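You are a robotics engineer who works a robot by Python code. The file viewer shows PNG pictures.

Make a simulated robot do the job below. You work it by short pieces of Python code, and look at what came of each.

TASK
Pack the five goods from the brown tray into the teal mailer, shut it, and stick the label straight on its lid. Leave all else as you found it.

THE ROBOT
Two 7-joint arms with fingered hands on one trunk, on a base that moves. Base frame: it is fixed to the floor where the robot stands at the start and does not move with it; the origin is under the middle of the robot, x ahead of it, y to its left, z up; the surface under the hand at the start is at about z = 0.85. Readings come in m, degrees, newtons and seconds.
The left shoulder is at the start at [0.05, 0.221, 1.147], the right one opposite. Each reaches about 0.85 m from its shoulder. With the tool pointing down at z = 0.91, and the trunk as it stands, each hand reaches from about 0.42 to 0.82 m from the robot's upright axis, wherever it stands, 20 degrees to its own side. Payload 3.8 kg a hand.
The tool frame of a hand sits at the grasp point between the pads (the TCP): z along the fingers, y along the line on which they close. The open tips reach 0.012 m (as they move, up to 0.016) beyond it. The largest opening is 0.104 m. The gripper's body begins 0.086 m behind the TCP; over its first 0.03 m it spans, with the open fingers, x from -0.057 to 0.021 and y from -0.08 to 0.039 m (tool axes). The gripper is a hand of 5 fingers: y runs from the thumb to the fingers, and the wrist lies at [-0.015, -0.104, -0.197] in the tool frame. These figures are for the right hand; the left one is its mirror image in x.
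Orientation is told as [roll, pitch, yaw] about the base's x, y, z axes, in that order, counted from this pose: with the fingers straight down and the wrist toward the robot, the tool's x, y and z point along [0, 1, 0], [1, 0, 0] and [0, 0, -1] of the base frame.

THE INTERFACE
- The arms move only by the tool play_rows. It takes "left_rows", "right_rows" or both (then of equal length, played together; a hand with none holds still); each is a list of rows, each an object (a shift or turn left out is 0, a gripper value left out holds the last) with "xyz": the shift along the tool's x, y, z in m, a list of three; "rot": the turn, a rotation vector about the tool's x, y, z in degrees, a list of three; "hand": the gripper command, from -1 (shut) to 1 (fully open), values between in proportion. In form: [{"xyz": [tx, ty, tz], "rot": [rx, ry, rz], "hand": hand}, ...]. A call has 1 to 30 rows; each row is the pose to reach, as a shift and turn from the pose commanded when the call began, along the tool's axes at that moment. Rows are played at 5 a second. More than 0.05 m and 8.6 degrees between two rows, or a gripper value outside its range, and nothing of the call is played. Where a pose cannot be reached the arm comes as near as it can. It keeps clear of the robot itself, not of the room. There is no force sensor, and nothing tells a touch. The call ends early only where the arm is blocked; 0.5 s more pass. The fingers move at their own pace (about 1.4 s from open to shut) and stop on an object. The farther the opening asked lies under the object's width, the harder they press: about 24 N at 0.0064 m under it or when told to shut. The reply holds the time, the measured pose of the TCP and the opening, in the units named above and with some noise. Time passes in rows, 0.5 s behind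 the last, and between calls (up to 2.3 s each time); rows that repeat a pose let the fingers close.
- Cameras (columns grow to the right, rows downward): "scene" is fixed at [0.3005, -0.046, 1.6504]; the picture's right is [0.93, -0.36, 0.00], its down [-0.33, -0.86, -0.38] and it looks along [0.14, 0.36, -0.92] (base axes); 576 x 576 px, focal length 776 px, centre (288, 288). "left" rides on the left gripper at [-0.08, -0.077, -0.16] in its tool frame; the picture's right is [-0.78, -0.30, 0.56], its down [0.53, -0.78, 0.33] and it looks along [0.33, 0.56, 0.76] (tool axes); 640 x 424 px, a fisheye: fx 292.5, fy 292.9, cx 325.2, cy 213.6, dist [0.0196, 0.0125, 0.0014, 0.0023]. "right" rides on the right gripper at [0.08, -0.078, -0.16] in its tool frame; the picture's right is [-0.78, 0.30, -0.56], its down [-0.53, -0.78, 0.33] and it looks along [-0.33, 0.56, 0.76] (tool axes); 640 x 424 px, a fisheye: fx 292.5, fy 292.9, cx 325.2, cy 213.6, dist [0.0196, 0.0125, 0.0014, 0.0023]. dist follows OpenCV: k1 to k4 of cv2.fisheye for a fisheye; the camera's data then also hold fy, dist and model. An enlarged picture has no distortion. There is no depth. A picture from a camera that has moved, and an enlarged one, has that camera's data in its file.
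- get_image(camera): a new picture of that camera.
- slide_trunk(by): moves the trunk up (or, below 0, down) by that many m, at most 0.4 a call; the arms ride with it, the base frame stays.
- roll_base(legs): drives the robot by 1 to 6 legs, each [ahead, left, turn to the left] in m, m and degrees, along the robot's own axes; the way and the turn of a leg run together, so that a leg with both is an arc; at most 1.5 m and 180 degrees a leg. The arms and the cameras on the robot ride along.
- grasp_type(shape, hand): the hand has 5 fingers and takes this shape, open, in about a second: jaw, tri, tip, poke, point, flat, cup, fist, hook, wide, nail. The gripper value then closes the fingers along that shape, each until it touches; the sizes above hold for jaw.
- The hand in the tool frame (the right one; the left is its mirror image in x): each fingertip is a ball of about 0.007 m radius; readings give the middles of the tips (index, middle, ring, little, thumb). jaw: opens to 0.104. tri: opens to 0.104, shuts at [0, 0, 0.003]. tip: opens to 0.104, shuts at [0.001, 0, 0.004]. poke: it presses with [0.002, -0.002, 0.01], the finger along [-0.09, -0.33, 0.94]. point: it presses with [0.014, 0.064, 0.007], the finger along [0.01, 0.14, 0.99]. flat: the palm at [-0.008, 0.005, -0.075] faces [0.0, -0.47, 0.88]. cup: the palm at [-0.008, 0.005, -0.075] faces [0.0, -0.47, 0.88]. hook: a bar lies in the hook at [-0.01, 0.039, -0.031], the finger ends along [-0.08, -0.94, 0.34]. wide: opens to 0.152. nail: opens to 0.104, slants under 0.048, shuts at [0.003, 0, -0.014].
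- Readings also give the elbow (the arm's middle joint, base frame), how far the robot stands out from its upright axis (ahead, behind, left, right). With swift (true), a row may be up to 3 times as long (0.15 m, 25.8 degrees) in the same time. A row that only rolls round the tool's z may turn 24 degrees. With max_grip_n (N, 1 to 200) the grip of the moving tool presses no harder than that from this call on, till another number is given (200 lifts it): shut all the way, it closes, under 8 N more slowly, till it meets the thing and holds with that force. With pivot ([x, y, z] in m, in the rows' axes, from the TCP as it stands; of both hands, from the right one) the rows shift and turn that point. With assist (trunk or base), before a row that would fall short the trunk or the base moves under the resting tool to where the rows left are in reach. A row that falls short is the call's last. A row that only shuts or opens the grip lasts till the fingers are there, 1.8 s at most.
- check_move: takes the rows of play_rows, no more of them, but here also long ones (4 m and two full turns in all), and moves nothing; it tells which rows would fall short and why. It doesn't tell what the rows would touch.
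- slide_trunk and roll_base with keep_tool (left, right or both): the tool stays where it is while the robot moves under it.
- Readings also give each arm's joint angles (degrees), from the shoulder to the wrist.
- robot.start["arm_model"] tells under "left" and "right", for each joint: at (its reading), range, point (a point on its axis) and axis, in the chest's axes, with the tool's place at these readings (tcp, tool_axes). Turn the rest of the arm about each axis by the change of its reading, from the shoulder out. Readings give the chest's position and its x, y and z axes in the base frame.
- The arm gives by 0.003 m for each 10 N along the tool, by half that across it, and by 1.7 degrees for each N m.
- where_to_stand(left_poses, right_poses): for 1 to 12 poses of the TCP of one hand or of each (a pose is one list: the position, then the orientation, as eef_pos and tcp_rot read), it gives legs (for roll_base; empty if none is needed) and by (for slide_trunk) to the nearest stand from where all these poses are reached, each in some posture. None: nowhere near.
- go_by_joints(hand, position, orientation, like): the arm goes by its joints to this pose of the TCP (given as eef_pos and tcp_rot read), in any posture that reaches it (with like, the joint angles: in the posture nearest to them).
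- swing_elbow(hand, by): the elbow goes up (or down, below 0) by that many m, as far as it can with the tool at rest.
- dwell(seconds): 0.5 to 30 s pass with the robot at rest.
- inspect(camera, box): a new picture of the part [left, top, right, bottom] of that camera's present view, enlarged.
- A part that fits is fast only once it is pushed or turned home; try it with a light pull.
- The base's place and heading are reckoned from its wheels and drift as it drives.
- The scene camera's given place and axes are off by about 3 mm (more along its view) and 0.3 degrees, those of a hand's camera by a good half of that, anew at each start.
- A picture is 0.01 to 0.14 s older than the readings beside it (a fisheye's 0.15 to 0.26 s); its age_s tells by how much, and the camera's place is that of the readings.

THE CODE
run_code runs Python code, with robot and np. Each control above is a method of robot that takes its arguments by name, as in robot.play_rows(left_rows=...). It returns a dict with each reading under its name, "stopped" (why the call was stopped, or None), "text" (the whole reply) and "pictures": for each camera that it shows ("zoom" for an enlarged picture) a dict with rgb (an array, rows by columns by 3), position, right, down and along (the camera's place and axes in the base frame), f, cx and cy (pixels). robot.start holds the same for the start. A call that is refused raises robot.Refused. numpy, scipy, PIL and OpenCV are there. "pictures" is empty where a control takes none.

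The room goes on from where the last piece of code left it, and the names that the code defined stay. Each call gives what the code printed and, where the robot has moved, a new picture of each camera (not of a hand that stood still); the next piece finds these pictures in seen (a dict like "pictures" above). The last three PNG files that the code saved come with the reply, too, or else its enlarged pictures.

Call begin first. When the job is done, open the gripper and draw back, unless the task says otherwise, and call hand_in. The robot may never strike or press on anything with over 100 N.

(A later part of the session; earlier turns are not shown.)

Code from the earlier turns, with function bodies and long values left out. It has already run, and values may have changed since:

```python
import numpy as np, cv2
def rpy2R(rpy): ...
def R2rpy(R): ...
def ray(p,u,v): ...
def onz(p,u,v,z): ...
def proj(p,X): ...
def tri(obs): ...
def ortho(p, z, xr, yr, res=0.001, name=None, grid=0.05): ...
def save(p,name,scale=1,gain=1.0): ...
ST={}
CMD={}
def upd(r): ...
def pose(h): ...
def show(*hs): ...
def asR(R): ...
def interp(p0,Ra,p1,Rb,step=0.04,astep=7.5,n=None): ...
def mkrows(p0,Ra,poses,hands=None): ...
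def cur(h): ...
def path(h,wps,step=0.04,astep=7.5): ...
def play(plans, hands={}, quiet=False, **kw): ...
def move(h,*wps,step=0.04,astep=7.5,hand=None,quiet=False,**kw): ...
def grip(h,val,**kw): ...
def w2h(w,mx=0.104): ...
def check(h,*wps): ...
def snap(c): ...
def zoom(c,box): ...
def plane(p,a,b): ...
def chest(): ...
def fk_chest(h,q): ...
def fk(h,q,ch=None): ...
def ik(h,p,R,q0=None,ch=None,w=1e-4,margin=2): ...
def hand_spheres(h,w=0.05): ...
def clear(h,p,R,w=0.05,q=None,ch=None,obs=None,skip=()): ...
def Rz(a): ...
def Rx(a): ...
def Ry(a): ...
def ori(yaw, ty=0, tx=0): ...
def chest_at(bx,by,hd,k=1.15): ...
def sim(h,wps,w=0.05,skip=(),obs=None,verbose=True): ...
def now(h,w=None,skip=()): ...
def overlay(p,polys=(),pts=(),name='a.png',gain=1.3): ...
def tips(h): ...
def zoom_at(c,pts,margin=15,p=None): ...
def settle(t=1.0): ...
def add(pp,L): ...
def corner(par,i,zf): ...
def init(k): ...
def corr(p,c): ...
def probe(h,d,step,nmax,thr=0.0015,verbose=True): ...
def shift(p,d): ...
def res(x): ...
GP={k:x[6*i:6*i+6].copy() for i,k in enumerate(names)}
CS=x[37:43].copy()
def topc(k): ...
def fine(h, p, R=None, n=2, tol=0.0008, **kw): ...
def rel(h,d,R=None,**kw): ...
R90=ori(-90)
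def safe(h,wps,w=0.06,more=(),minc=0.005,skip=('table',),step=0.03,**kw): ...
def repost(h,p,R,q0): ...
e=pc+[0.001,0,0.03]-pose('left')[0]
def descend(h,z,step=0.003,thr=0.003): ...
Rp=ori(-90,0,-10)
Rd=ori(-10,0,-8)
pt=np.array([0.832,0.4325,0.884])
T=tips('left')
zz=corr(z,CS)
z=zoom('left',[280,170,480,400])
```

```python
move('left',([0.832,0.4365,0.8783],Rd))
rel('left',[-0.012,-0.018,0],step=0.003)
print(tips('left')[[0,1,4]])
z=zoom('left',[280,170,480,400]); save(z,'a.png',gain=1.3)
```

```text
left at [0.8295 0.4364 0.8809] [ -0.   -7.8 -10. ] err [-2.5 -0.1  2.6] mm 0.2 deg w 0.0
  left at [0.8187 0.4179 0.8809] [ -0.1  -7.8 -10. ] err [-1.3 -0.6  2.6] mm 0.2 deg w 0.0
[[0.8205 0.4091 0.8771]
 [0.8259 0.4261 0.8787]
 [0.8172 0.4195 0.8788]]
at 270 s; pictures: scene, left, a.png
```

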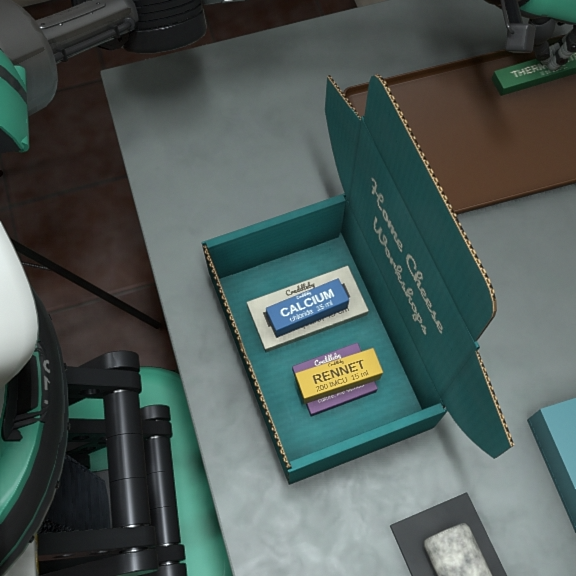

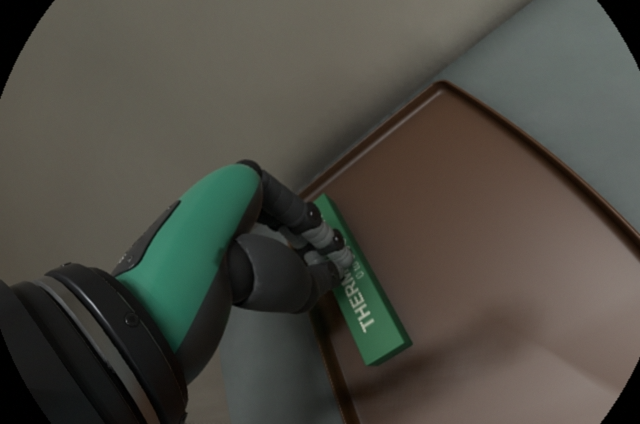

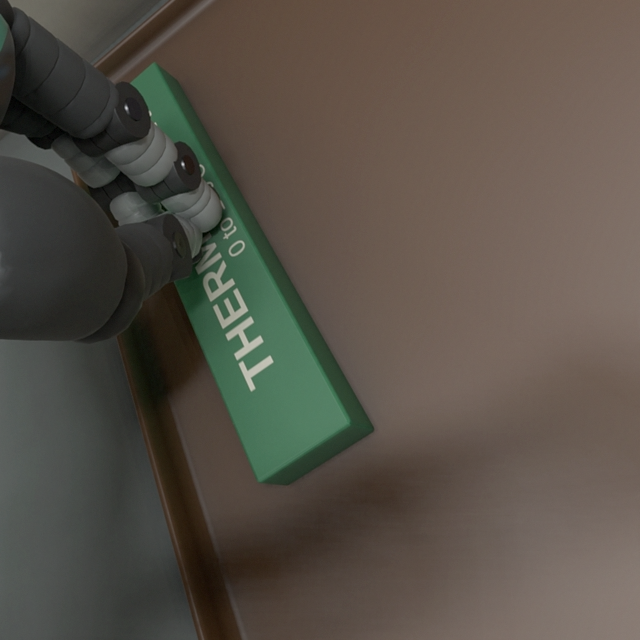

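```python
rel('left',[-0.09,-0.03,0],step=0.006); now('left',skip=['table'])
rel('left',[0,0,0.03],step=0.01)
safe('left',[([0.72,0.42,0.96],ori(-90))],w=0.04,hand=w2h(0.046)); settle()
z=zoom('scene',[430,50,576,170]); zsD=corr(z,CS); save(z,'b.png',gain=1.3)
z=zoom('left',[250,150,500,350]); zlD=z; save(z,'a.png',gain=1.3)
```

```text
left at [0.7296 0.3886 0.8807] [ 0.  -8.  -9.9] err [-0.4  0.1  2.4] mm 0.1 deg w 0.0
clear left [('wingL', (0.038, 7)), ('lid', (0.07, 0)), ('wL', (0.121, 0))] q [50.1, 55.3, -38.8, 94.5, 43.5, -59.8, 31.1] elb [0.3264, 0.5982, 1.0221]
  left at [0.7286 0.3889 0.9097] [  0.   -7.7 -10. ] err [-1.4  0.4  1.4] mm 0.3 deg w 0.0
sim left min (0.055, 'wingL', 0, array([0.727, 0.399, 0.926]), np.float64(0.0)) maxerr 0.0 qend [  82.   38.  -39.   40.   87. -100.  -79.] elb [0.411 0.517 1.096]
  left at [0.719  0.4206 0.9617] [ -0.2  -0.1 -90.1] err [-1.   0.6  1.7] mm 0.2 deg w 0.0462
clear left [('wingL', (0.102, 44)), ('wall', (0.154, 7)), ('lid', (0.173, 44))] q [82.3, 38.5, -39.4, 40.8, 87.7, -99.9, -78.9] elb [0.4104, 0.5194, 1.096]
at 278 s; pictures: scene, left, b.png, a.png
```

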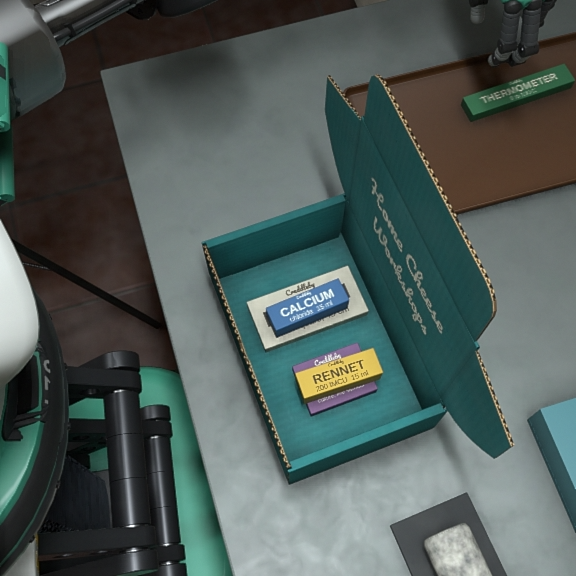

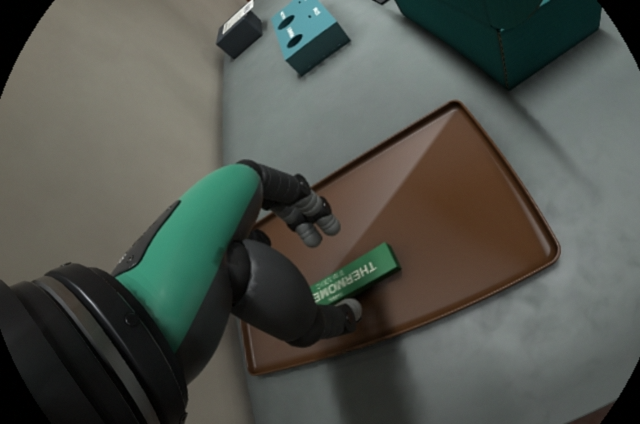

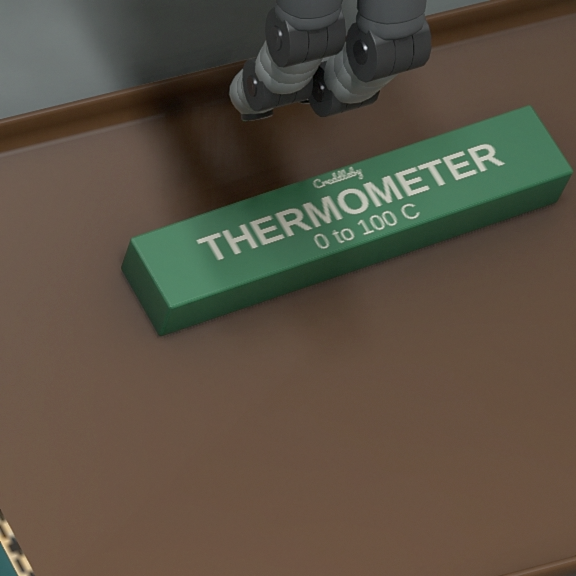

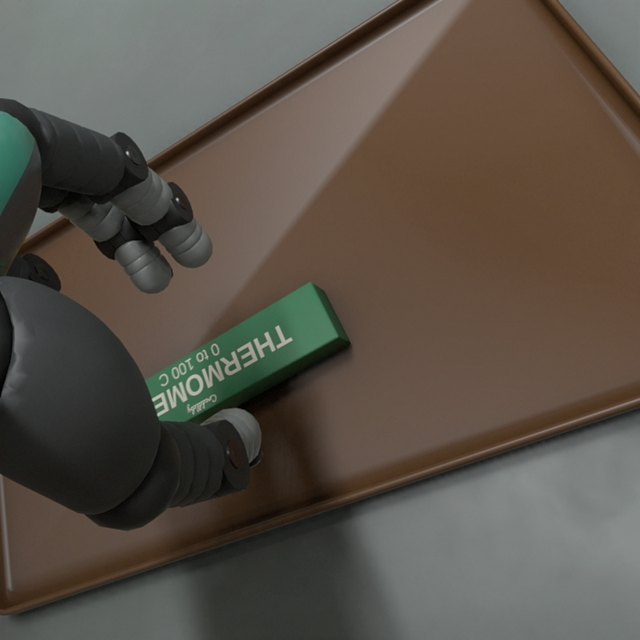

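```python
P=np.array([onz(zsD,u,v,.870) for u,v in ((131,240),(531,106),(574,171),(170,307))]); a=np.degrees(np.arctan2(*(P[1]-P[0]+P[2]-P[3])[[1,0]])); print(P,P.mean(0),a)
print(onz(zlD,312,283,.870),onz(zlD,339,337,.870))
GP['the'][:3]=[*P.mean(0)[:2],a]
Rt=ori(a-90); pt=np.array([*P.mean(0)[:2],0.868])
safe('left',[(pt+[0,0,0.03],Rt)],w=0.046,more=[(pt,Rt)],step=0.02); settle(0.5)
e=pt+[0,0,0.03]-pose('left')[0]; rel('left',e*[1,1,0]+[0,0,-0.015],step=0.008)
ok=descend('left',0.8683,step=0.004,thr=0.0035)
T=tips('left')
z=zoom('left',[250,150,470,370]); overlay(z,[topc('the')],T[[0,1,4]],'a.png')
```

```text
[[0.7002 0.4104 0.87  ]
 [0.8392 0.4113 0.87  ]
 [0.8397 0.3847 0.87  ]
 [0.7006 0.3841 0.87  ]] [0.7699 0.3976 0.87  ] 0.2949261894176839
[0.7023 0.3822 0.87  ] [0.7022 0.409  0.87  ]
sim left min (0.037, 'wingL', 43, array([0.77 , 0.398, 0.868]), np.float64(0.0191)) maxerr 0.0191 qend [ 87.  24. -45.  11.  85. -86. -96.] elb [0.433 0.447 1.107]
left hand would fall short: row 1, 2 (row 1: the arm is stretched; short by 0.042 m and 0.0 degrees; the last pose is in reach with the trunk moved by -0.1 m; with assist the robot looks for a place from which the rows are in reach)
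left fingertips at the last pose, as now bent (base frame): [[0.76, 0.368, 0.865], [0.777, 0.368, 0.865], [0.794, 0.405, 0.924], [0.805, 0.406, 0.931], [0.768, 0.429, 0.866]]
Traceback (most recent call last):
  File "code63", line 6, in <module>
    safe('left',[(pt+[0,0,0.03],Rt)],w=0.046,more=[(pt,Rt)],step=0.02); settle(0.5)
    ~~~~^^^^^^^^^^^^^^^^^^^^^^^^^^^^^^^^^^^^^^^^^^^^^^^^^^^^^^^^^^^^^^
  File "code46", line 9, in safe
    print(t); raise RuntimeError('not safe')
              ^^^^^^^^^^^^^^^^^^^^^^^^^^^^^^
RuntimeError: not safe
at 278 s; pictures: scene
```

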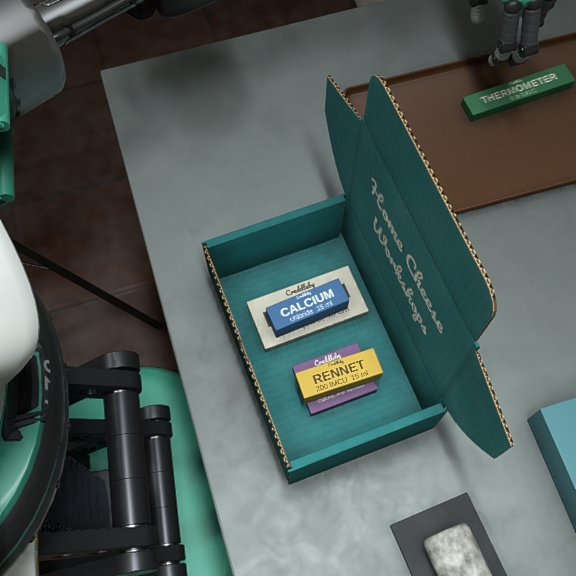

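```python
Rt=ori(a-90,12); pt=np.array([0.758,0.397,0.869])
safe('left',[(pt+[0,0,0.03],Rt)],w=0.046,more=[(pt,Rt)],step=0.02); settle(0.5)
e=pt+[0,0,0.03]-pose('left')[0]; rel('left',e*[1,1,0]+[0,0,-0.015],step=0.008)
ok=descend('left',0.8693,step=0.003,thr=0.003)
T=tips('left'); print(T)
z=zoom('left',[250,150,470,370]); overlay(z,[topc('the')],T[[0,1,4]],'a.png')
```

```text
sim left min (0.089, 'wingL', 44, array([0.758, 0.397, 0.869]), np.float64(0.0)) maxerr 0.0 qend [ 72.  37. -38.  43.  86. -81. -89.] elb [0.402 0.512 1.052]
  left at [0.7569 0.3984 0.9001] [ 11.8   0.2 -89.9] err [-1.1  1.4  1.1] mm 0.3 deg w 0.0465
clear left [('wingL', (0.093, 44)), ('wall', (0.131, 15)), ('lid', (0.166, 44))] q [74.7, 38.2, -40.5, 45.0, 87.8, -83.4, -86.0] elb [0.4026, 0.5193, 1.0627]
  left at [0.757  0.3964 0.885 ] [ 11.8   0.1 -89.9] err [-2.5  0.4  1. ] mm 0.3 deg w 0.0465
  down at [0.7596 0.3961 0.8707] [np.float64(-0.1), np.float64(-0.2), np.float64(1.0), np.float64(0.6), np.float64(0.4), np.float64(1.4)]
[[0.7522 0.3666 0.8654]
 [0.7694 0.3662 0.8691]
 [0.773  0.4034 0.9293]
 [0.7823 0.4038 0.939 ]
 [0.7596 0.427  0.868 ]]
at 284 s; pictures: scene, left, a.png
```

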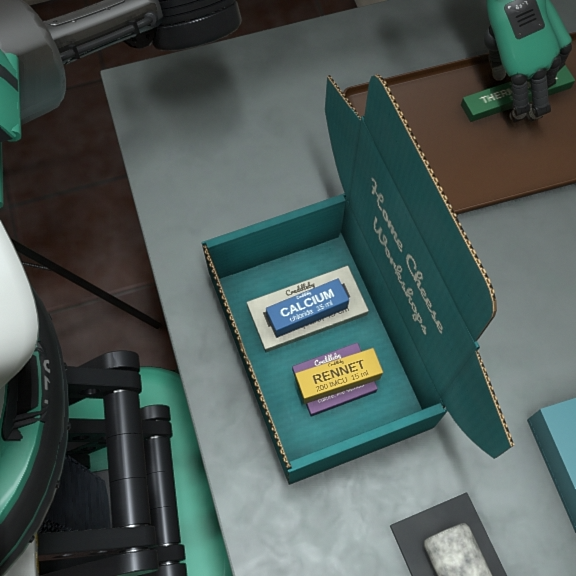

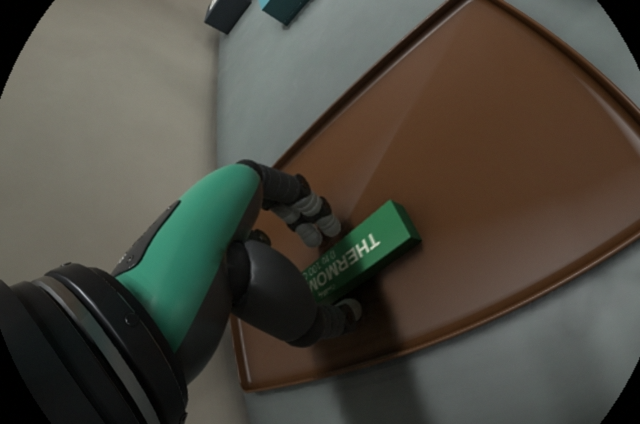

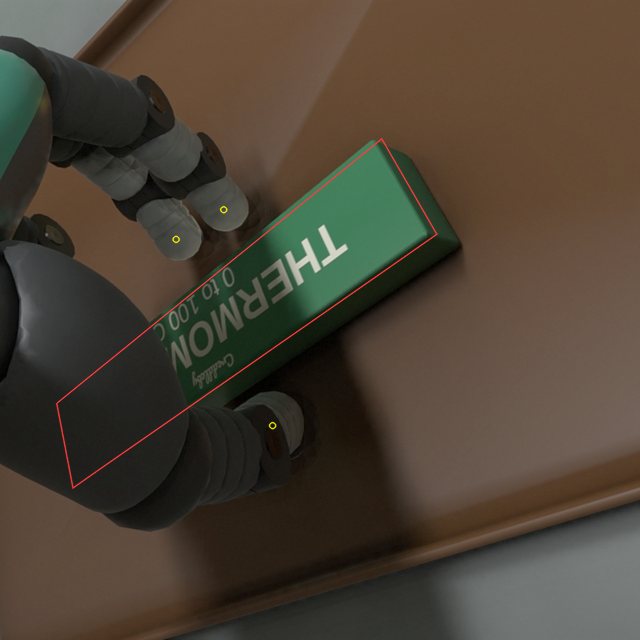

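```python
Rt=ori(a-90,8)
safe('left',[([0.7555,0.3975,cur('left')[0][2]],Rt)],w=0.046)
descend('left',0.8665,step=0.0015,thr=0.0025); print(tips('left')[[0,1,4]])
grip('left',-1,max_grip_n=10); pg=pose('left'); print(pg[0])
assert ST['left_width']>0.015
rel('left',[0,0,0.02],step=0.006); rel('left',[-0.02,0.01,0.04],step=0.02); settle(0.5); now('left')
print(ST['left_fingertips'])
z=zoom('left',[250,150,470,370]); save(z,'b.png',gain=1.3)
```

```text
sim left min (0.078, 'wingL', 44, array([0.756, 0.398, 0.868]), np.float64(0.0)) maxerr 0.0 qend [ 76.  34. -41.  34.  87. -84. -90.] elb [0.413 0.496 1.067]
  left at [0.7547 0.3977 0.8691] [  7.8   0.2 -89.8] err [-0.8  0.2  0.8] mm 0.3 deg w 0.0465
clear left [('wingL', (0.078, 44)), ('wall', (0.129, 15)), ('lid', (0.151, 44))] q [76.2, 33.9, -41.1, 34.9, 86.9, -84.5, -89.9] elb [0.4141, 0.4976, 1.0679]
  down at [0.754  0.3984 0.8673] [np.float64(0.0), np.float64(0.8)]
[[0.7463 0.3689 0.8625]
 [0.7637 0.3685 0.8651]
 [0.7538 0.4293 0.8646]]
  left width 0.0253 None
[0.7542 0.3973 0.8671]
  left at [0.7543 0.399  0.8865] [  7.8   0.  -89.8] err [-1.2  1.5  0.8] mm 0.2 deg w 0.024
  left at [0.7337 0.4097 0.9269] [  7.8   0.1 -89.7] err [-1.8  2.2  1.2] mm 0.2 deg w 0.0238
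clear left [('table', (0.065, 21)), ('wingL', (0.107, 45)), ('wall', (0.15, 15))] q [74.6, 41.2, -38.3, 50.0, 88.2, -89.6, -80.6] elb [0.3969, 0.5326, 1.067]
[[-0.0083, 0.0186, 0.004], [0.0088, 0.0193, 0.0046], [0.0248, -0.0043, -0.0649], [0.0369, -0.0067, -0.0695], [0.0004, -0.0198, 0.0029]]
at 290 s; pictures: scene, left, b.png
```

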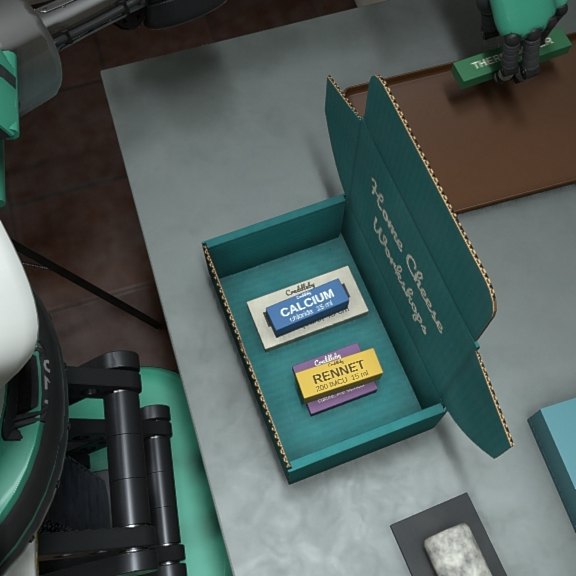

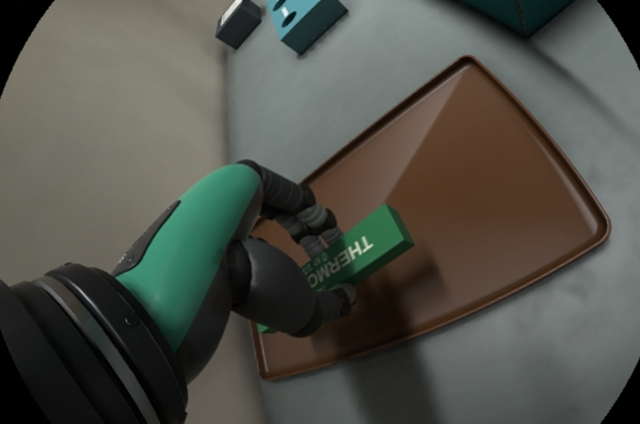

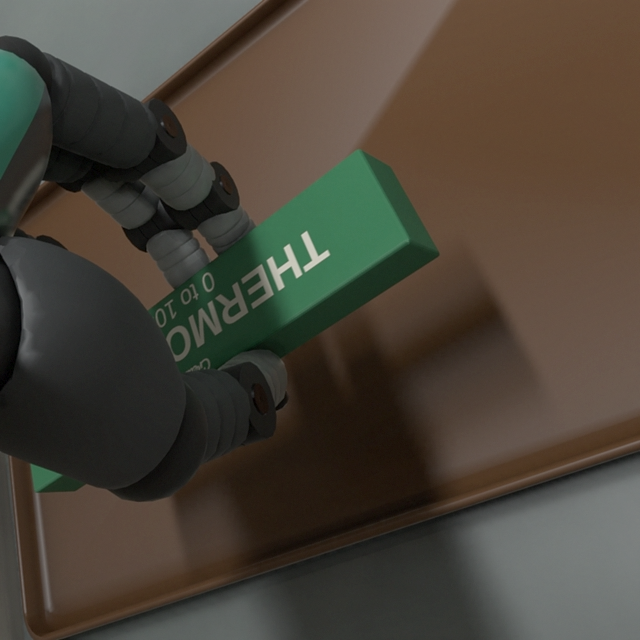

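```python
R8=ori(-90,8)
safe('left',[([0.66,0.47,1.03],R8),([0.55,0.50,1.05],ori(-80,8)),([0.40,0.48,1.05],ori(-70,8)),([0.385,0.34,1.04],ori(-60,8))],w=0.03,step=0.025)
def base_to(x,y,hd,keep=None):
    bx,by,bh=ST['robot x, y, heading']; d=Rz(-bh)[:2,:2]@np.array([x-bx,y-by])
    legs=[[float(d[0]),float(d[1]),0.]]
    if abs(hd-bh)>0.5: legs.append([0,0,float(hd-bh)])
    r=upd(robot.roll_base(legs=legs,**({'keep_tool':keep} if keep else {}))); CMD.clear(); print(r['stopped'],r['text'].split('\n')[-2:] ); show(); return r
show('right')
r=base_to(-0.03,0.183,0,keep='both')
```

```text
sim left min (0.053, 'wingL', 15, array([0.391, 0.396, 1.044]), np.float64(0.0215)) maxerr 0.0392 qend [ 39. 123. -11. 142. 134. -49. -19.] elb [0.143 0.657 1.289]
left hand would fall short: row 4 (row 4: joint 4 at its end (1 is at the shoulder); short by 0.087 m and 6.0 degrees; the last pose is in reach with the trunk moved by -0.1 m; with assist the robot looks for a place from which the rows are in reach)
left fingertips at the last pose, as now bent (base frame): [[0.387, 0.322, 1.037], [0.402, 0.329, 1.039], [0.395, 0.353, 1.11], [0.405, 0.36, 1.116], [0.374, 0.359, 1.039]]
Traceback (most recent call last):
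  File "code66", line 3, in <module>
    safe('left',[([0.66,0.47,1.03],R8),([0.55,0.50,1.05],ori(-80,8)),([0.40,0.48,1.05],ori(-70,8)),([0.385,0.34,1.04],ori(-60,8))],w=0.03,step=0.025)
    ~~~~^^^^^^^^^^^^^^^^^^^^^^^^^^^^^^^^^^^^^^^^^^^^^^^^^^^^^^^^^^^^^^^^^^^^^^^^^^^^^^^^^^^^^^^^^^^^^^^^^^^^^^^^^^^^^^^^^^^^^^^^^^^^^^^^^^^^^^^^^^^^^
  File "code46", line 9, in safe
    print(t); raise RuntimeError('not safe')
              ^^^^^^^^^^^^^^^^^^^^^^^^^^^^^^
RuntimeError: not safe
at 290 s; pictures: scene
```

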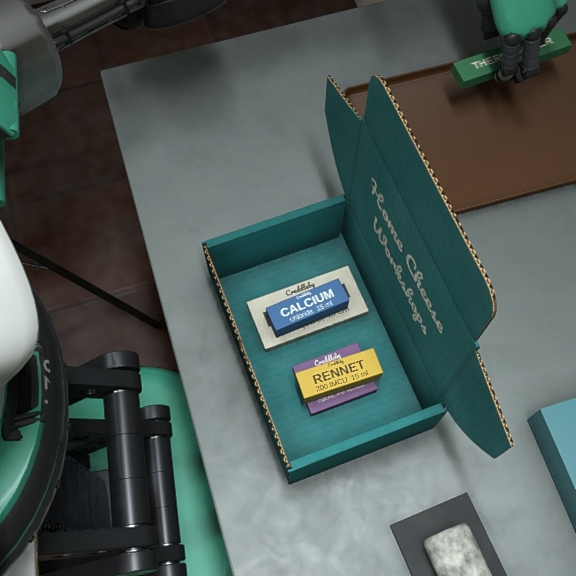

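```python
def base_to(x,y,hd,keep=None):
    bx,by,bh=ST['robot x, y, heading']; d=Rz(-bh)[:2,:2]@np.array([x-bx,y-by])
    legs=[[float(d[0]),float(d[1]),0.]]
    if abs(hd-bh)>0.5: legs.append([0,0,float(hd-bh)])
    r=upd(robot.roll_base(legs=legs,**({'keep_tool':keep} if keep else {}))); CMD.clear(); print(r['stopped'],r['text'].split('\n')[-2:] ); show(); return r
safe('left',[([0.66,0.47,1.03],R8),([0.55,0.50,1.05],ori(-80,8)),([0.40,0.48,1.04],ori(-80,8))],w=0.03,step=0.025)
r=base_to(-0.04,0.183,0,keep='left')
```

```text
sim left min (0.062, 'wingL', 18, array([0.5  , 0.493, 1.047]), np.float64(0.0)) maxerr 0.0 qend [ 71. 131. -54. 133. 144. -65. -71.] elb [0.051 0.664 1.237]
  left at [0.3988 0.4806 1.0425] [  8.1   0.  -80.3] err [-1.2  0.6  2.5] mm 0.3 deg w 0.0237
clear left [('wingL', (0.093, 15)), ('lid', (0.151, 24)), ('wL', (0.177, 21))] q [70.1, 131.3, -53.0, 133.1, 144.7, -65.4, -71.6] elb [0.0503, 0.6645, 1.2397]
None ['chest position: [-0.0235, 0.1853, 1.1466]', 'chest axes: [[0.9891, -0.0061, -0.1472], [0.0061, 1.0, 0.0], [0.1472, -0.0009, 0.9891]]']
left [0.4032, 0.4785, 1.0436] [7.8, 0.0, -80.6] w 0.023 q [58.6, 79.0, -29.4, 109.2, 115.2, -83.7, -52.8] elb [0.0866, 0.6883, 1.116]
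right [0.4114, -0.1185, 1.1492] [-0.1, -0.3, 44.2] w 0.1037 q [-4.6, 106.0, 38.2, 105.5, -56.0, 72.7, 161.8] elb [0.0579, -0.3121, 1.2326]
t 298.7 base [-0.0355, 0.1858, -0.6] trunk [-0.22, 0.236] stopped None
at 299 s; pictures: scene, right, left
```

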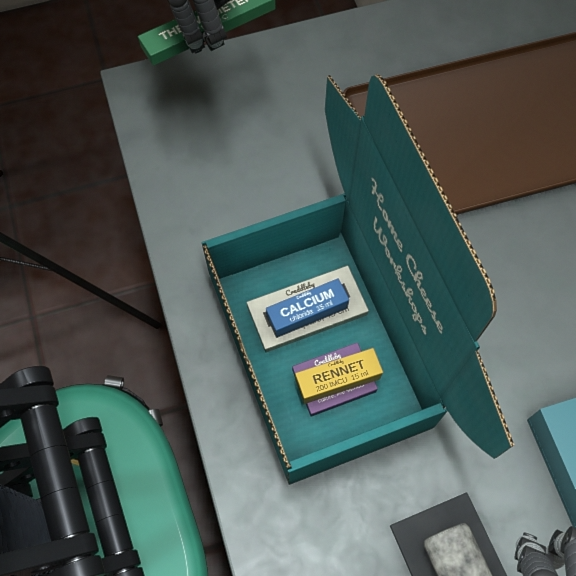

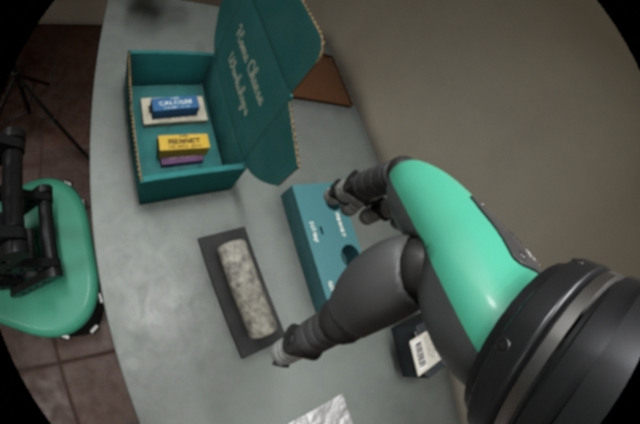

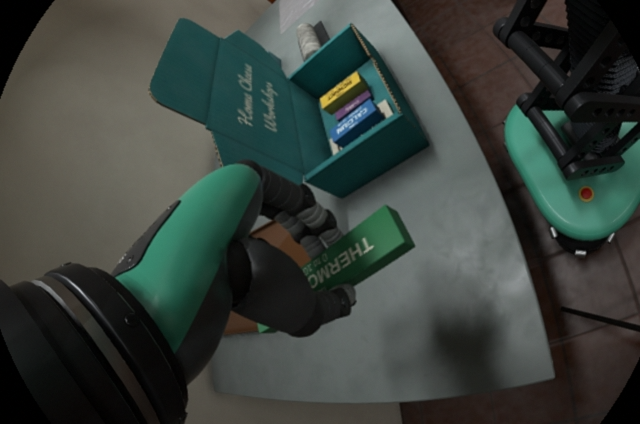

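```python
RIM=np.array([[.3392,.3068,.9355],[.3393,.0587,.9355],[.4977,.0596,.9355],[.4965,.3069,.9355]])
settle(0.5)
z=zoom_at('left',RIM,margin=20); overlay(z,[RIM],[],'a.png',gain=1.6)
z=zoom_at('right',RIM,margin=20); overlay(z,[RIM],[],'b.png',gain=1.6)
Rq=ori(0,8)
wps=[([0.40,0.33,1.03],ori(-45,8)),([0.41,0.166,0.99],Rq),([0.425,0.166,0.93],Rq),([0.425,0.166,0.905],Rq)]
sim('left',wps,0.04,skip=['table']); check('left',*wps)
```

```text
sim left min (0.012, 'lid', 18, array([0.425, 0.166, 0.93 ]), np.float64(0.0)) maxerr 0.0 qend [  80.   20.  -80.  112.   37. -104.   79.] elb [0.288 0.478 1.055]
every row is in reach
left fingertips at the last pose, as now bent (base frame): [[0.442, 0.159, 0.899], [0.442, 0.175, 0.902], [0.419, 0.183, 0.973], [0.418, 0.193, 0.979], [0.404, 0.167, 0.901]]
at 299 s; pictures: scene, a.png, b.png
```

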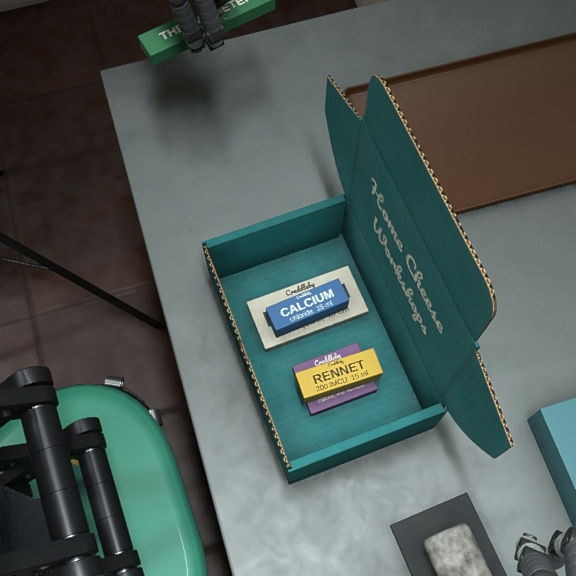

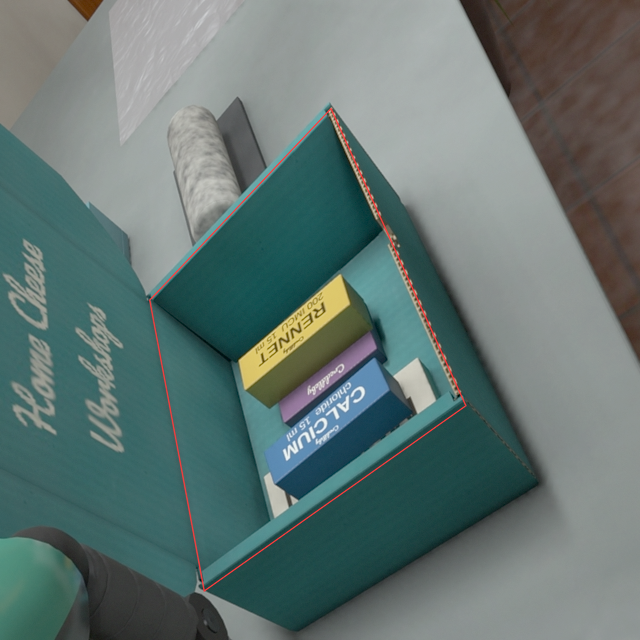

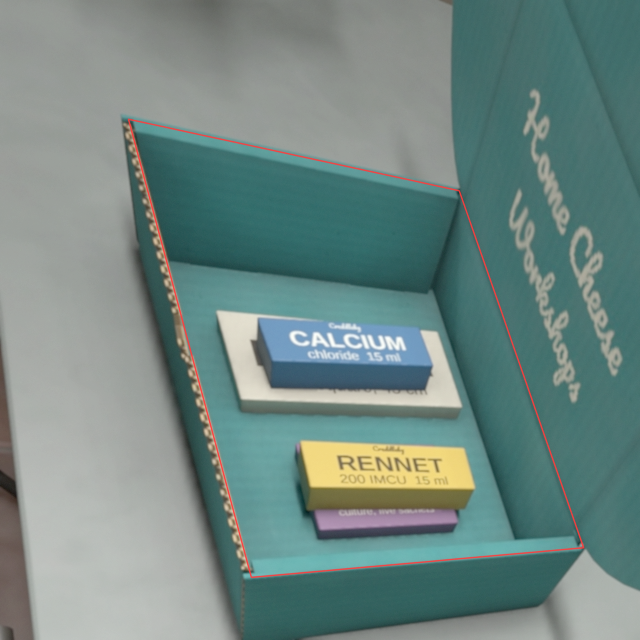

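```python
safe('left',wps[:3],w=0.04,step=0.02)
move('left',([0.425,0.165,0.918],Rq),step=0.006)
descend('left',0.904,step=0.002,thr=0.0025)
z=zoom_at('right',RIM,margin=20); save(z,'b.png',gain=1.6)
```

```text
sim left min (0.012, 'lid', 18, array([0.425, 0.166, 0.93 ]), np.float64(0.0)) maxerr 0.0 qend [  82.   20.  -77.  112.   39. -106.   78.] elb [0.292 0.475 1.065]
  left at [0.4246 0.1668 0.9273] [ 8.3  0.2 -0.1] err [-0.4  0.8 -2.7] mm 0.4 deg w 0.0227
clear left [('lid', (0.017, 24)), ('wF', (0.04, 30)), ('wingR', (0.077, 17))] q [90.9, 20.8, -85.7, 112.4, 46.5, -100.8, 83.6] elb [0.3004, 0.4811, 1.1041]
  left at [0.4241 0.1646 0.9162] [ 8.3  0.1 -0.1] err [-0.9 -0.4 -1.8] mm 0.3 deg w 0.0226
  down at [0.4249 0.1655 0.9059] [np.float64(0.2), np.float64(1.0), np.float64(0.4), np.float64(1.1), np.float64(0.4), np.float64(0.5), np.float64(1.9)]
at 308 s; pictures: scene, left, b.png
```

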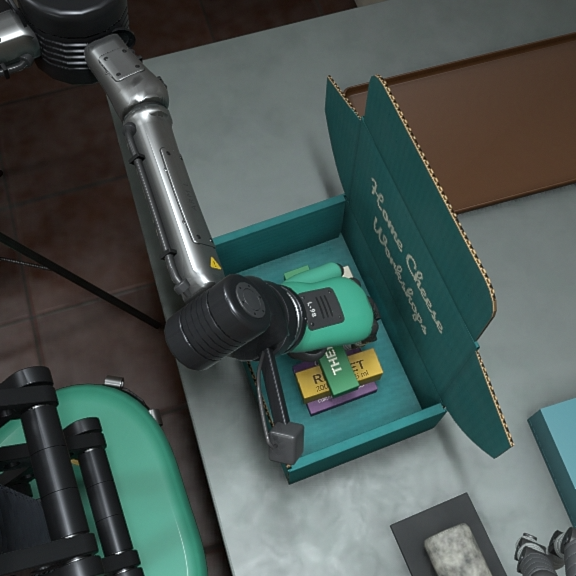

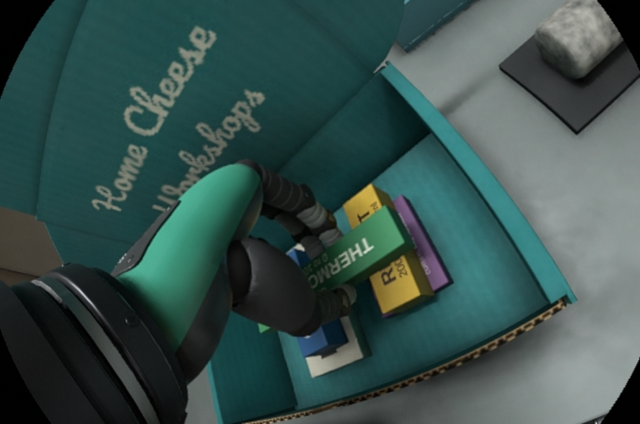

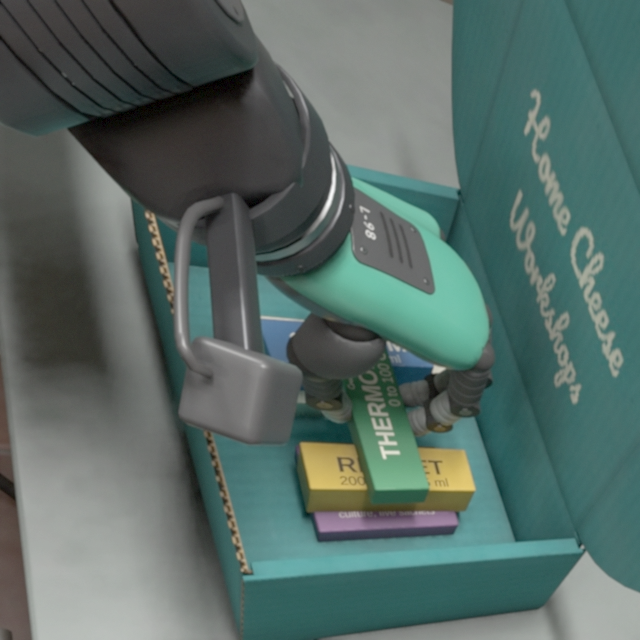

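```python
grip('left',w2h(0.042))
rel('left',[0,0,0.025],step=0.01)
safe('left',[([0.41,0.166,0.99],Rq),([0.39,0.33,1.04],ori(-45)),([0.40,0.46,1.04],ori(-70))],w=0.042)
settle()
z=zoom('scene',[190,50,530,495]); zsE=corr(z,CS); save(z,'a.png',gain=1.5,scale=1.6)
z=zoom('left',[130,0,440,230]); zlE=z; save(z,'b.png',gain=1.7,scale=1.4)
z=zoom('right',[110,0,340,220]); zrE=z; save(z,'c.png',gain=1.7,scale=1.4)
```

```text
left width 0.0416 None
  left at [0.4249 0.1659 0.9296] [ 8.3  0.  -0.1] err [-0.1  0.9 -1.2] mm 0.3 deg w 0.0412
sim left min (0.016, 'lid', 18, array([0.42 , 0.165, 0.951]), np.float64(0.0)) maxerr 0.0 qend [ 82.  81. -56. 110. 117. -79. -39.] elb [0.091 0.69  1.137]
  left at [0.3989 0.4592 1.0399] [  0.1   0.  -69.9] err [-1.1 -0.8 -0.1] mm 0.1 deg w 0.0414
clear left [('wingL', (0.074, 24)), ('lid', (0.125, 24)), ('wL', (0.151, 21))] q [83.2, 81.1, -57.6, 110.1, 117.4, -78.4, -39.5] elb [0.0865, 0.693, 1.1412]
at 316 s; pictures: scene, left, a.png, b.png, c.png
```

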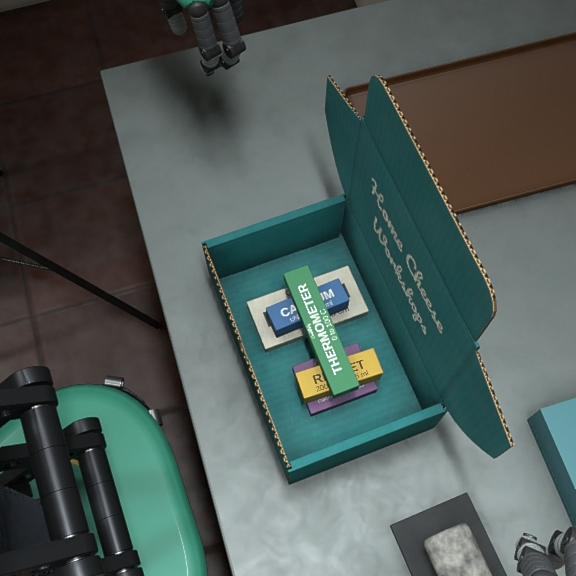

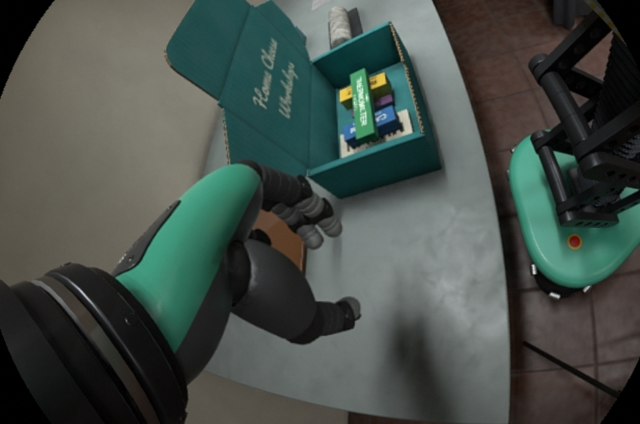

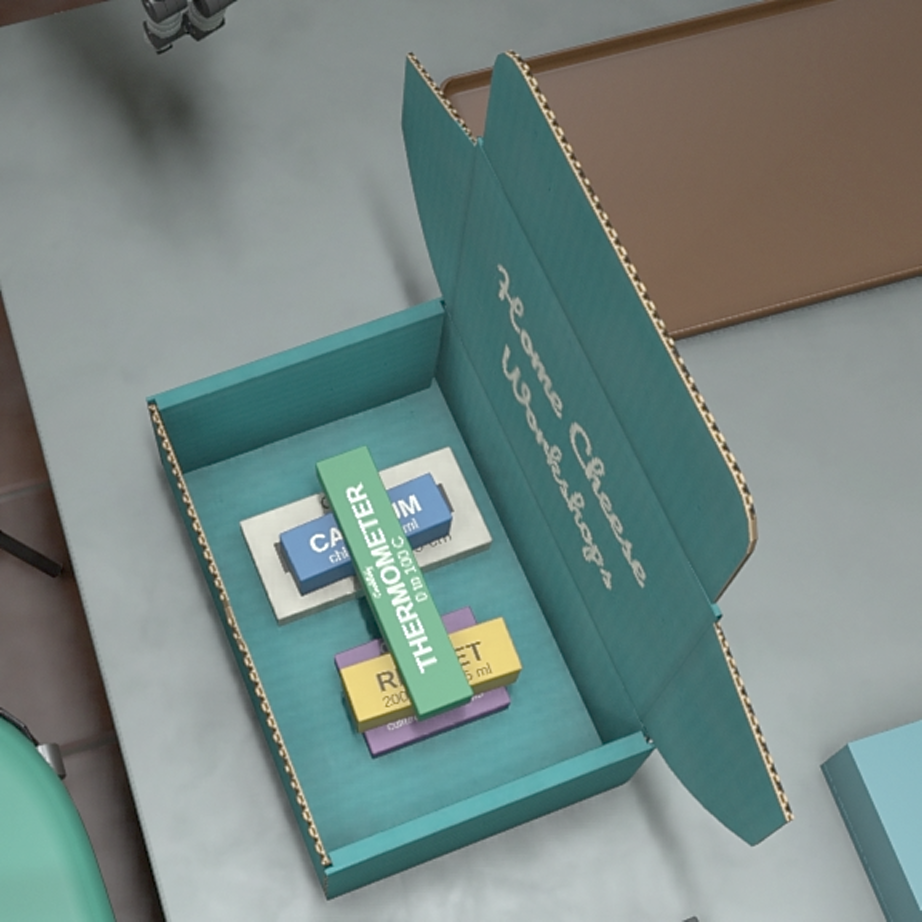

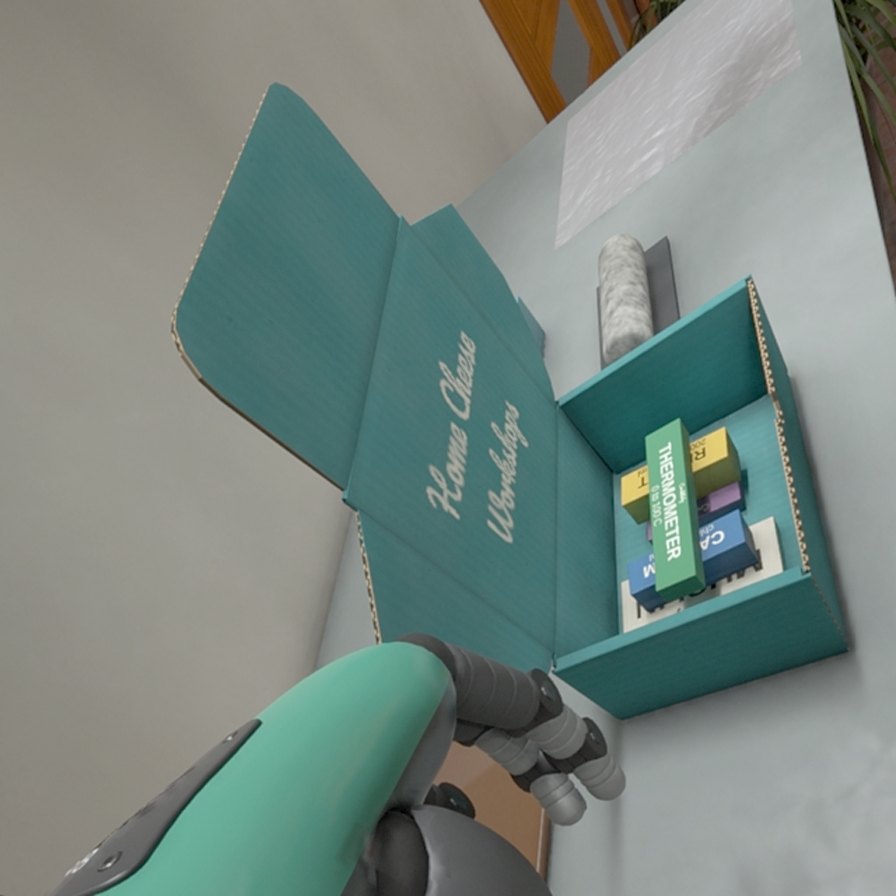

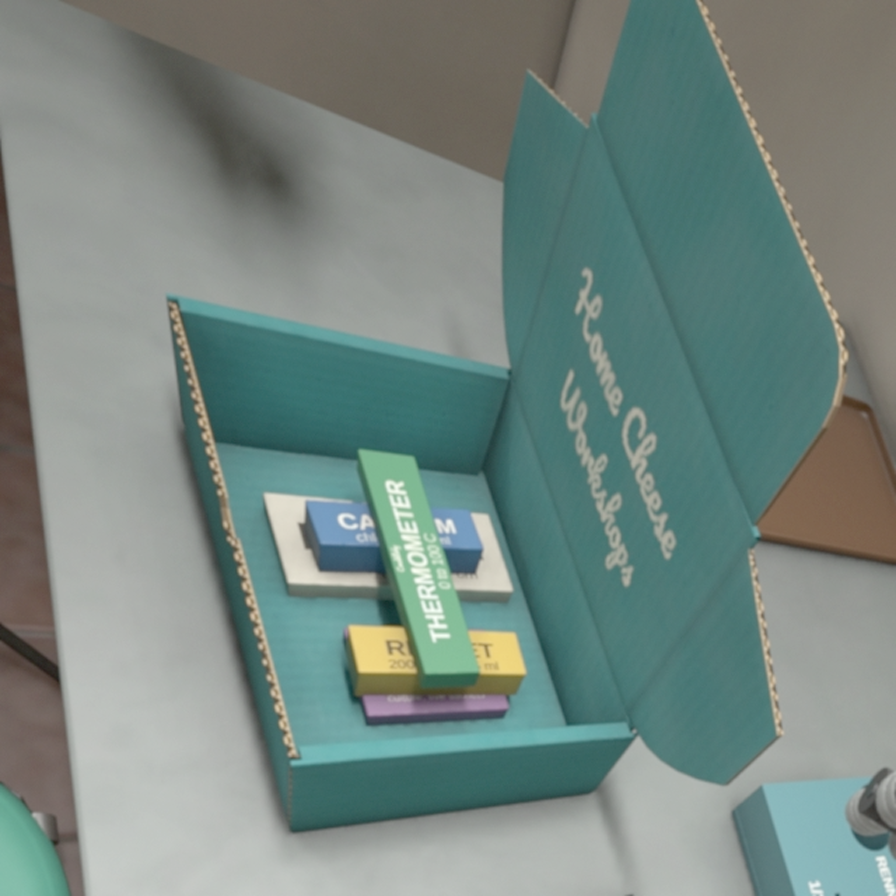

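```python
def T3(s=None,l=None,r=None):
    o=[]
    if s: o.append((zsE,s[0]/1.6,s[1]/1.6))
    if l: o.append((zlE,l[0]/1.4,l[1]/1.4))
    if r: o.append((zrE,r[0]/1.4,r[1]/1.4))
    return tri(o)
print('TR',*T3((718,612),(401,217),(757,535)))
print('TL',*T3((478,140),(345,494),(593,119)))
print('wR tip',*T3((792,820),(452,205),(780,737)))
print('wR low',*T3((753,847),(503,277),(725,785)))
print('wL tip',*T3((410,54),None,(529,71)))
print('hingeR',*T3((648,740),(557,403),(632,731)))
print('hingeL',*T3((444,303),(553,668),(510,372)))
print('flap R corner',*T3((754,520),(277,84),(843,350)))
# front view of the lid plane
def front(p,x0,yr,zr,res=0.0005):
    ys=np.arange(yr[1],yr[0],-res); zs=np.arange(zr[1],zr[0],-res); Z,Y=np.meshgrid(zs,ys,indexing='ij')
    uv=proj(p,np.stack([x0+(Z-.937)*0.02,Y,Z],-1)).astype(np.float32)
    im=cv2.remap(np.ascontiguousarray(p['rgb']),uv[...,0],uv[...,1],cv2.INTER_CUBIC); im=(255*(im/255.)**(1/1.7)).astype(np.uint8)
    for y in np.arange(0,.41,.02):
        c=int((yr[1]-y)/res); cv2.line(im,(c,0),(c,im.shape[0]),(200,200,0),1); cv2.putText(im,'%.2f'%y,(c+1,10),0,.33,(255,255,255),1)
    for z in np.arange(.92,1.2,.02):
        r=int((zr[1]-z)/res); cv2.line(im,(0,r),(im.shape[1],r),(200,200,0),1); cv2.putText(im,'%.2f'%z,(0,r-2),0,.33,(255,255,255),1)
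    return im
save(front(snap('right'),.497,(-.03,.40),(.91,1.2)),'a.png'); save(front(snap('left'),.497,(-.03,.40),(.91,1.2)),'b.png')
```

```text
TR [0.4968 0.0719 1.092 ] [3.2, 1.5, 1.9]
TL [0.4952 0.2912 1.0927] [2.4, 1.5, 3.0]
wR tip [ 0.498  -0.0033  1.0582] [4.5, 1.8, 2.3]
wR low [ 0.4974 -0.0028  1.0056] [2.5, 0.7, 1.6]
wL tip [0.4967 0.3672 1.0581] [1.6, 2.0]
hingeR [0.4954 0.0612 0.9389] [2.4, 0.7, 2.3]
hingeL [0.4956 0.302  0.9395] [0.7, 1.0, 1.6]
flap R corner [0.4963 0.084  1.1661] [5.6, 2.2, 7.3]
at 316 s; pictures: a.png, b.png
```

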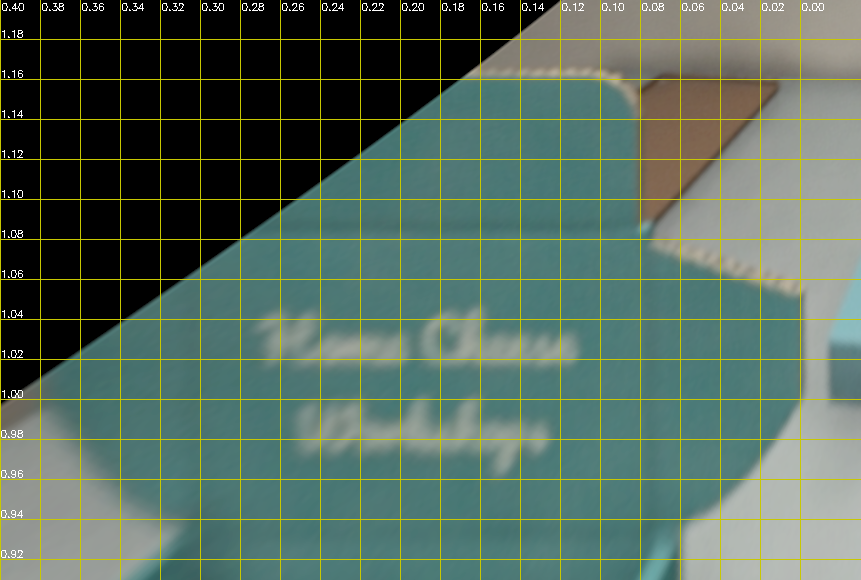

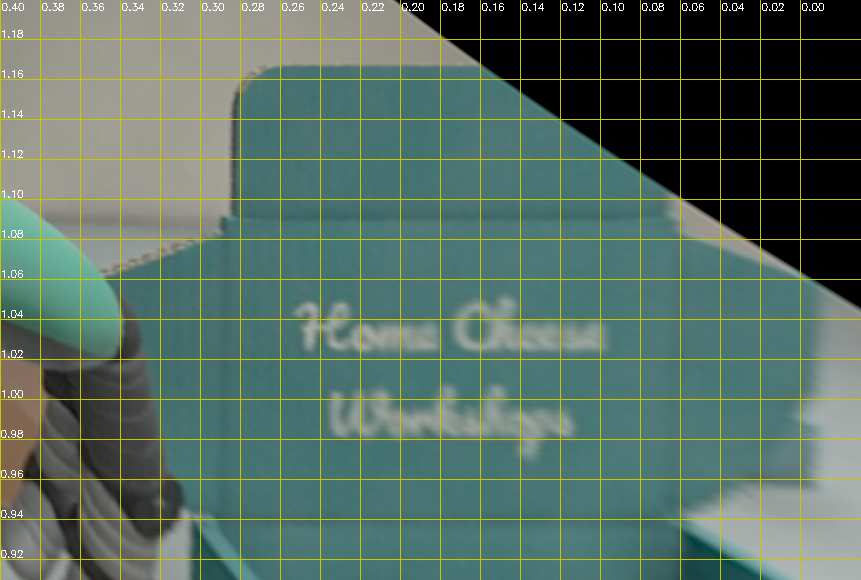

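```python
for h in ('left','right'):
    upd(robot.grasp_type(shape='point',hand=h)); print(h,ST[h+'_fingertips'],ST[h+'_width'])
YC=0.182; HX=0.4975; HZ=0.937
def sgn(h): return 1 if h=='left' else -1
def idx(h): return np.array(ST[h+'_fingertips'][0])
def tcp_for(h,tip,R,off=None): return np.array(tip)-R@(idx(h) if off is None else off)
def lidpt(s,d,y,th):
    # s along the lid from the hinge, d toward the inner side; th = opening angle
    t=np.radians(th); return np.array([HX-s*np.cos(t)-d*np.sin(t),y,HZ+s*np.sin(t)-d*np.cos(t)])
def wingpt(h,s,r,phi,th=90,off=0.0095):
    f=np.radians(phi); d=r*np.sin(f)-off*np.cos(f); o=r*np.cos(f)+off*np.sin(f)
    return lidpt(s,d,YC+sgn(h)*(0.1095+o),th)
for h in ('left','right'):
    g=sgn(h); R=ori(-g*85,0,-40)
    wps=[(tcp_for(h,[0.53,YC+g*0.22,1.04],R),R)]+[(tcp_for(h,wingpt(h,0.075,0.06,f),R),R) for f in (-10,30,60,90,125)]
    q=np.array(ST[h+'_joint angles'])
    for p,RR in wps:
        q,e=ik(h,p,RR,q0=q,w=1e-3); print(p.round(3),np.round(q),round(e,4),fk(h,q)[2][3].round(2))
    check(h,*wps)
```

```text
left [[-0.0137, 0.0647, -0.0009], [0.0102, -0.0078, -0.0523], [0.0249, -0.0101, -0.0571], [0.0367, -0.0099, -0.0601], [-0.0195, 0.0341, -0.0275]] 0.0001
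right [[0.012, 0.0608, 0.0018], [-0.0106, -0.0082, -0.052], [-0.0252, -0.0101, -0.0601], [-0.0371, -0.0114, -0.0599], [0.0191, 0.0332, -0.027]] 0.0
[0.54  0.451 1.   ] [ 71.  49. -46.  53. 140. -90. -84.] 0.0 [0.21 0.61 1.06]
[0.527 0.397 0.972] [ 64.  51. -47.  66. 140. -80. -83.] 0.0 [0.2  0.62 1.04]
[0.486 0.397 0.972] [ 56.  59. -45.  80. 145. -74. -82.] 0.0 [0.16 0.65 1.05]
[0.46  0.378 0.972] [ 52.  64. -44.  89. 146. -69. -82.] 0.0 [0.14 0.66 1.05]
[0.447 0.35  0.972] [ 51.  65. -45.  96. 146. -63. -80.] 0.0 [0.13 0.66 1.05]
[0.453 0.313 0.972] [ 53.  61. -47.  97. 142. -59. -77.] 0.0 [0.15 0.65 1.04]
every row is in reach
left fingertips at the last pose, as now bent (base frame): [[0.442, 0.265, 1.011], [0.458, 0.357, 1.011], [0.473, 0.363, 1.012], [0.484, 0.368, 1.016], [0.434, 0.307, 1.011]]
[ 0.538 -0.087  1.002] [-64. 134.  38.  52.  23.  87.  70.] 0.0001 [ 0.23 -0.23  1.19]
[ 0.525 -0.034  0.974] [-62. 133.  38.  65.  22.  76.  66.] 0.0 [ 0.22 -0.24  1.19]
[ 0.484 -0.033  0.974] [-55. 125.  35.  79.  18.  70.  65.] 0.0 [ 0.18 -0.27  1.2 ]
[ 0.458 -0.014  0.974] [-51. 121.  33.  89.  16.  65.  65.] 0.0 [ 0.17 -0.28  1.2 ]
[0.445 0.014 0.974] [-49. 120.  33.  95.  16.  59.  65.] 0.0 [ 0.16 -0.28  1.21]
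[0.451 0.051 0.974] [-52. 124.  36.  96.  19.  55.  64.] 0.0 [ 0.18 -0.27  1.21]
every row is in reach
right fingertips at the last pose, as now bent (base frame): [[0.443, 0.101, 1.012], [0.458, 0.012, 1.009], [0.472, 0.004, 1.014], [0.484, 0.001, 1.014], [0.433, 0.062, 1.016]]
at 319 s; pictures: scene, right, left
```

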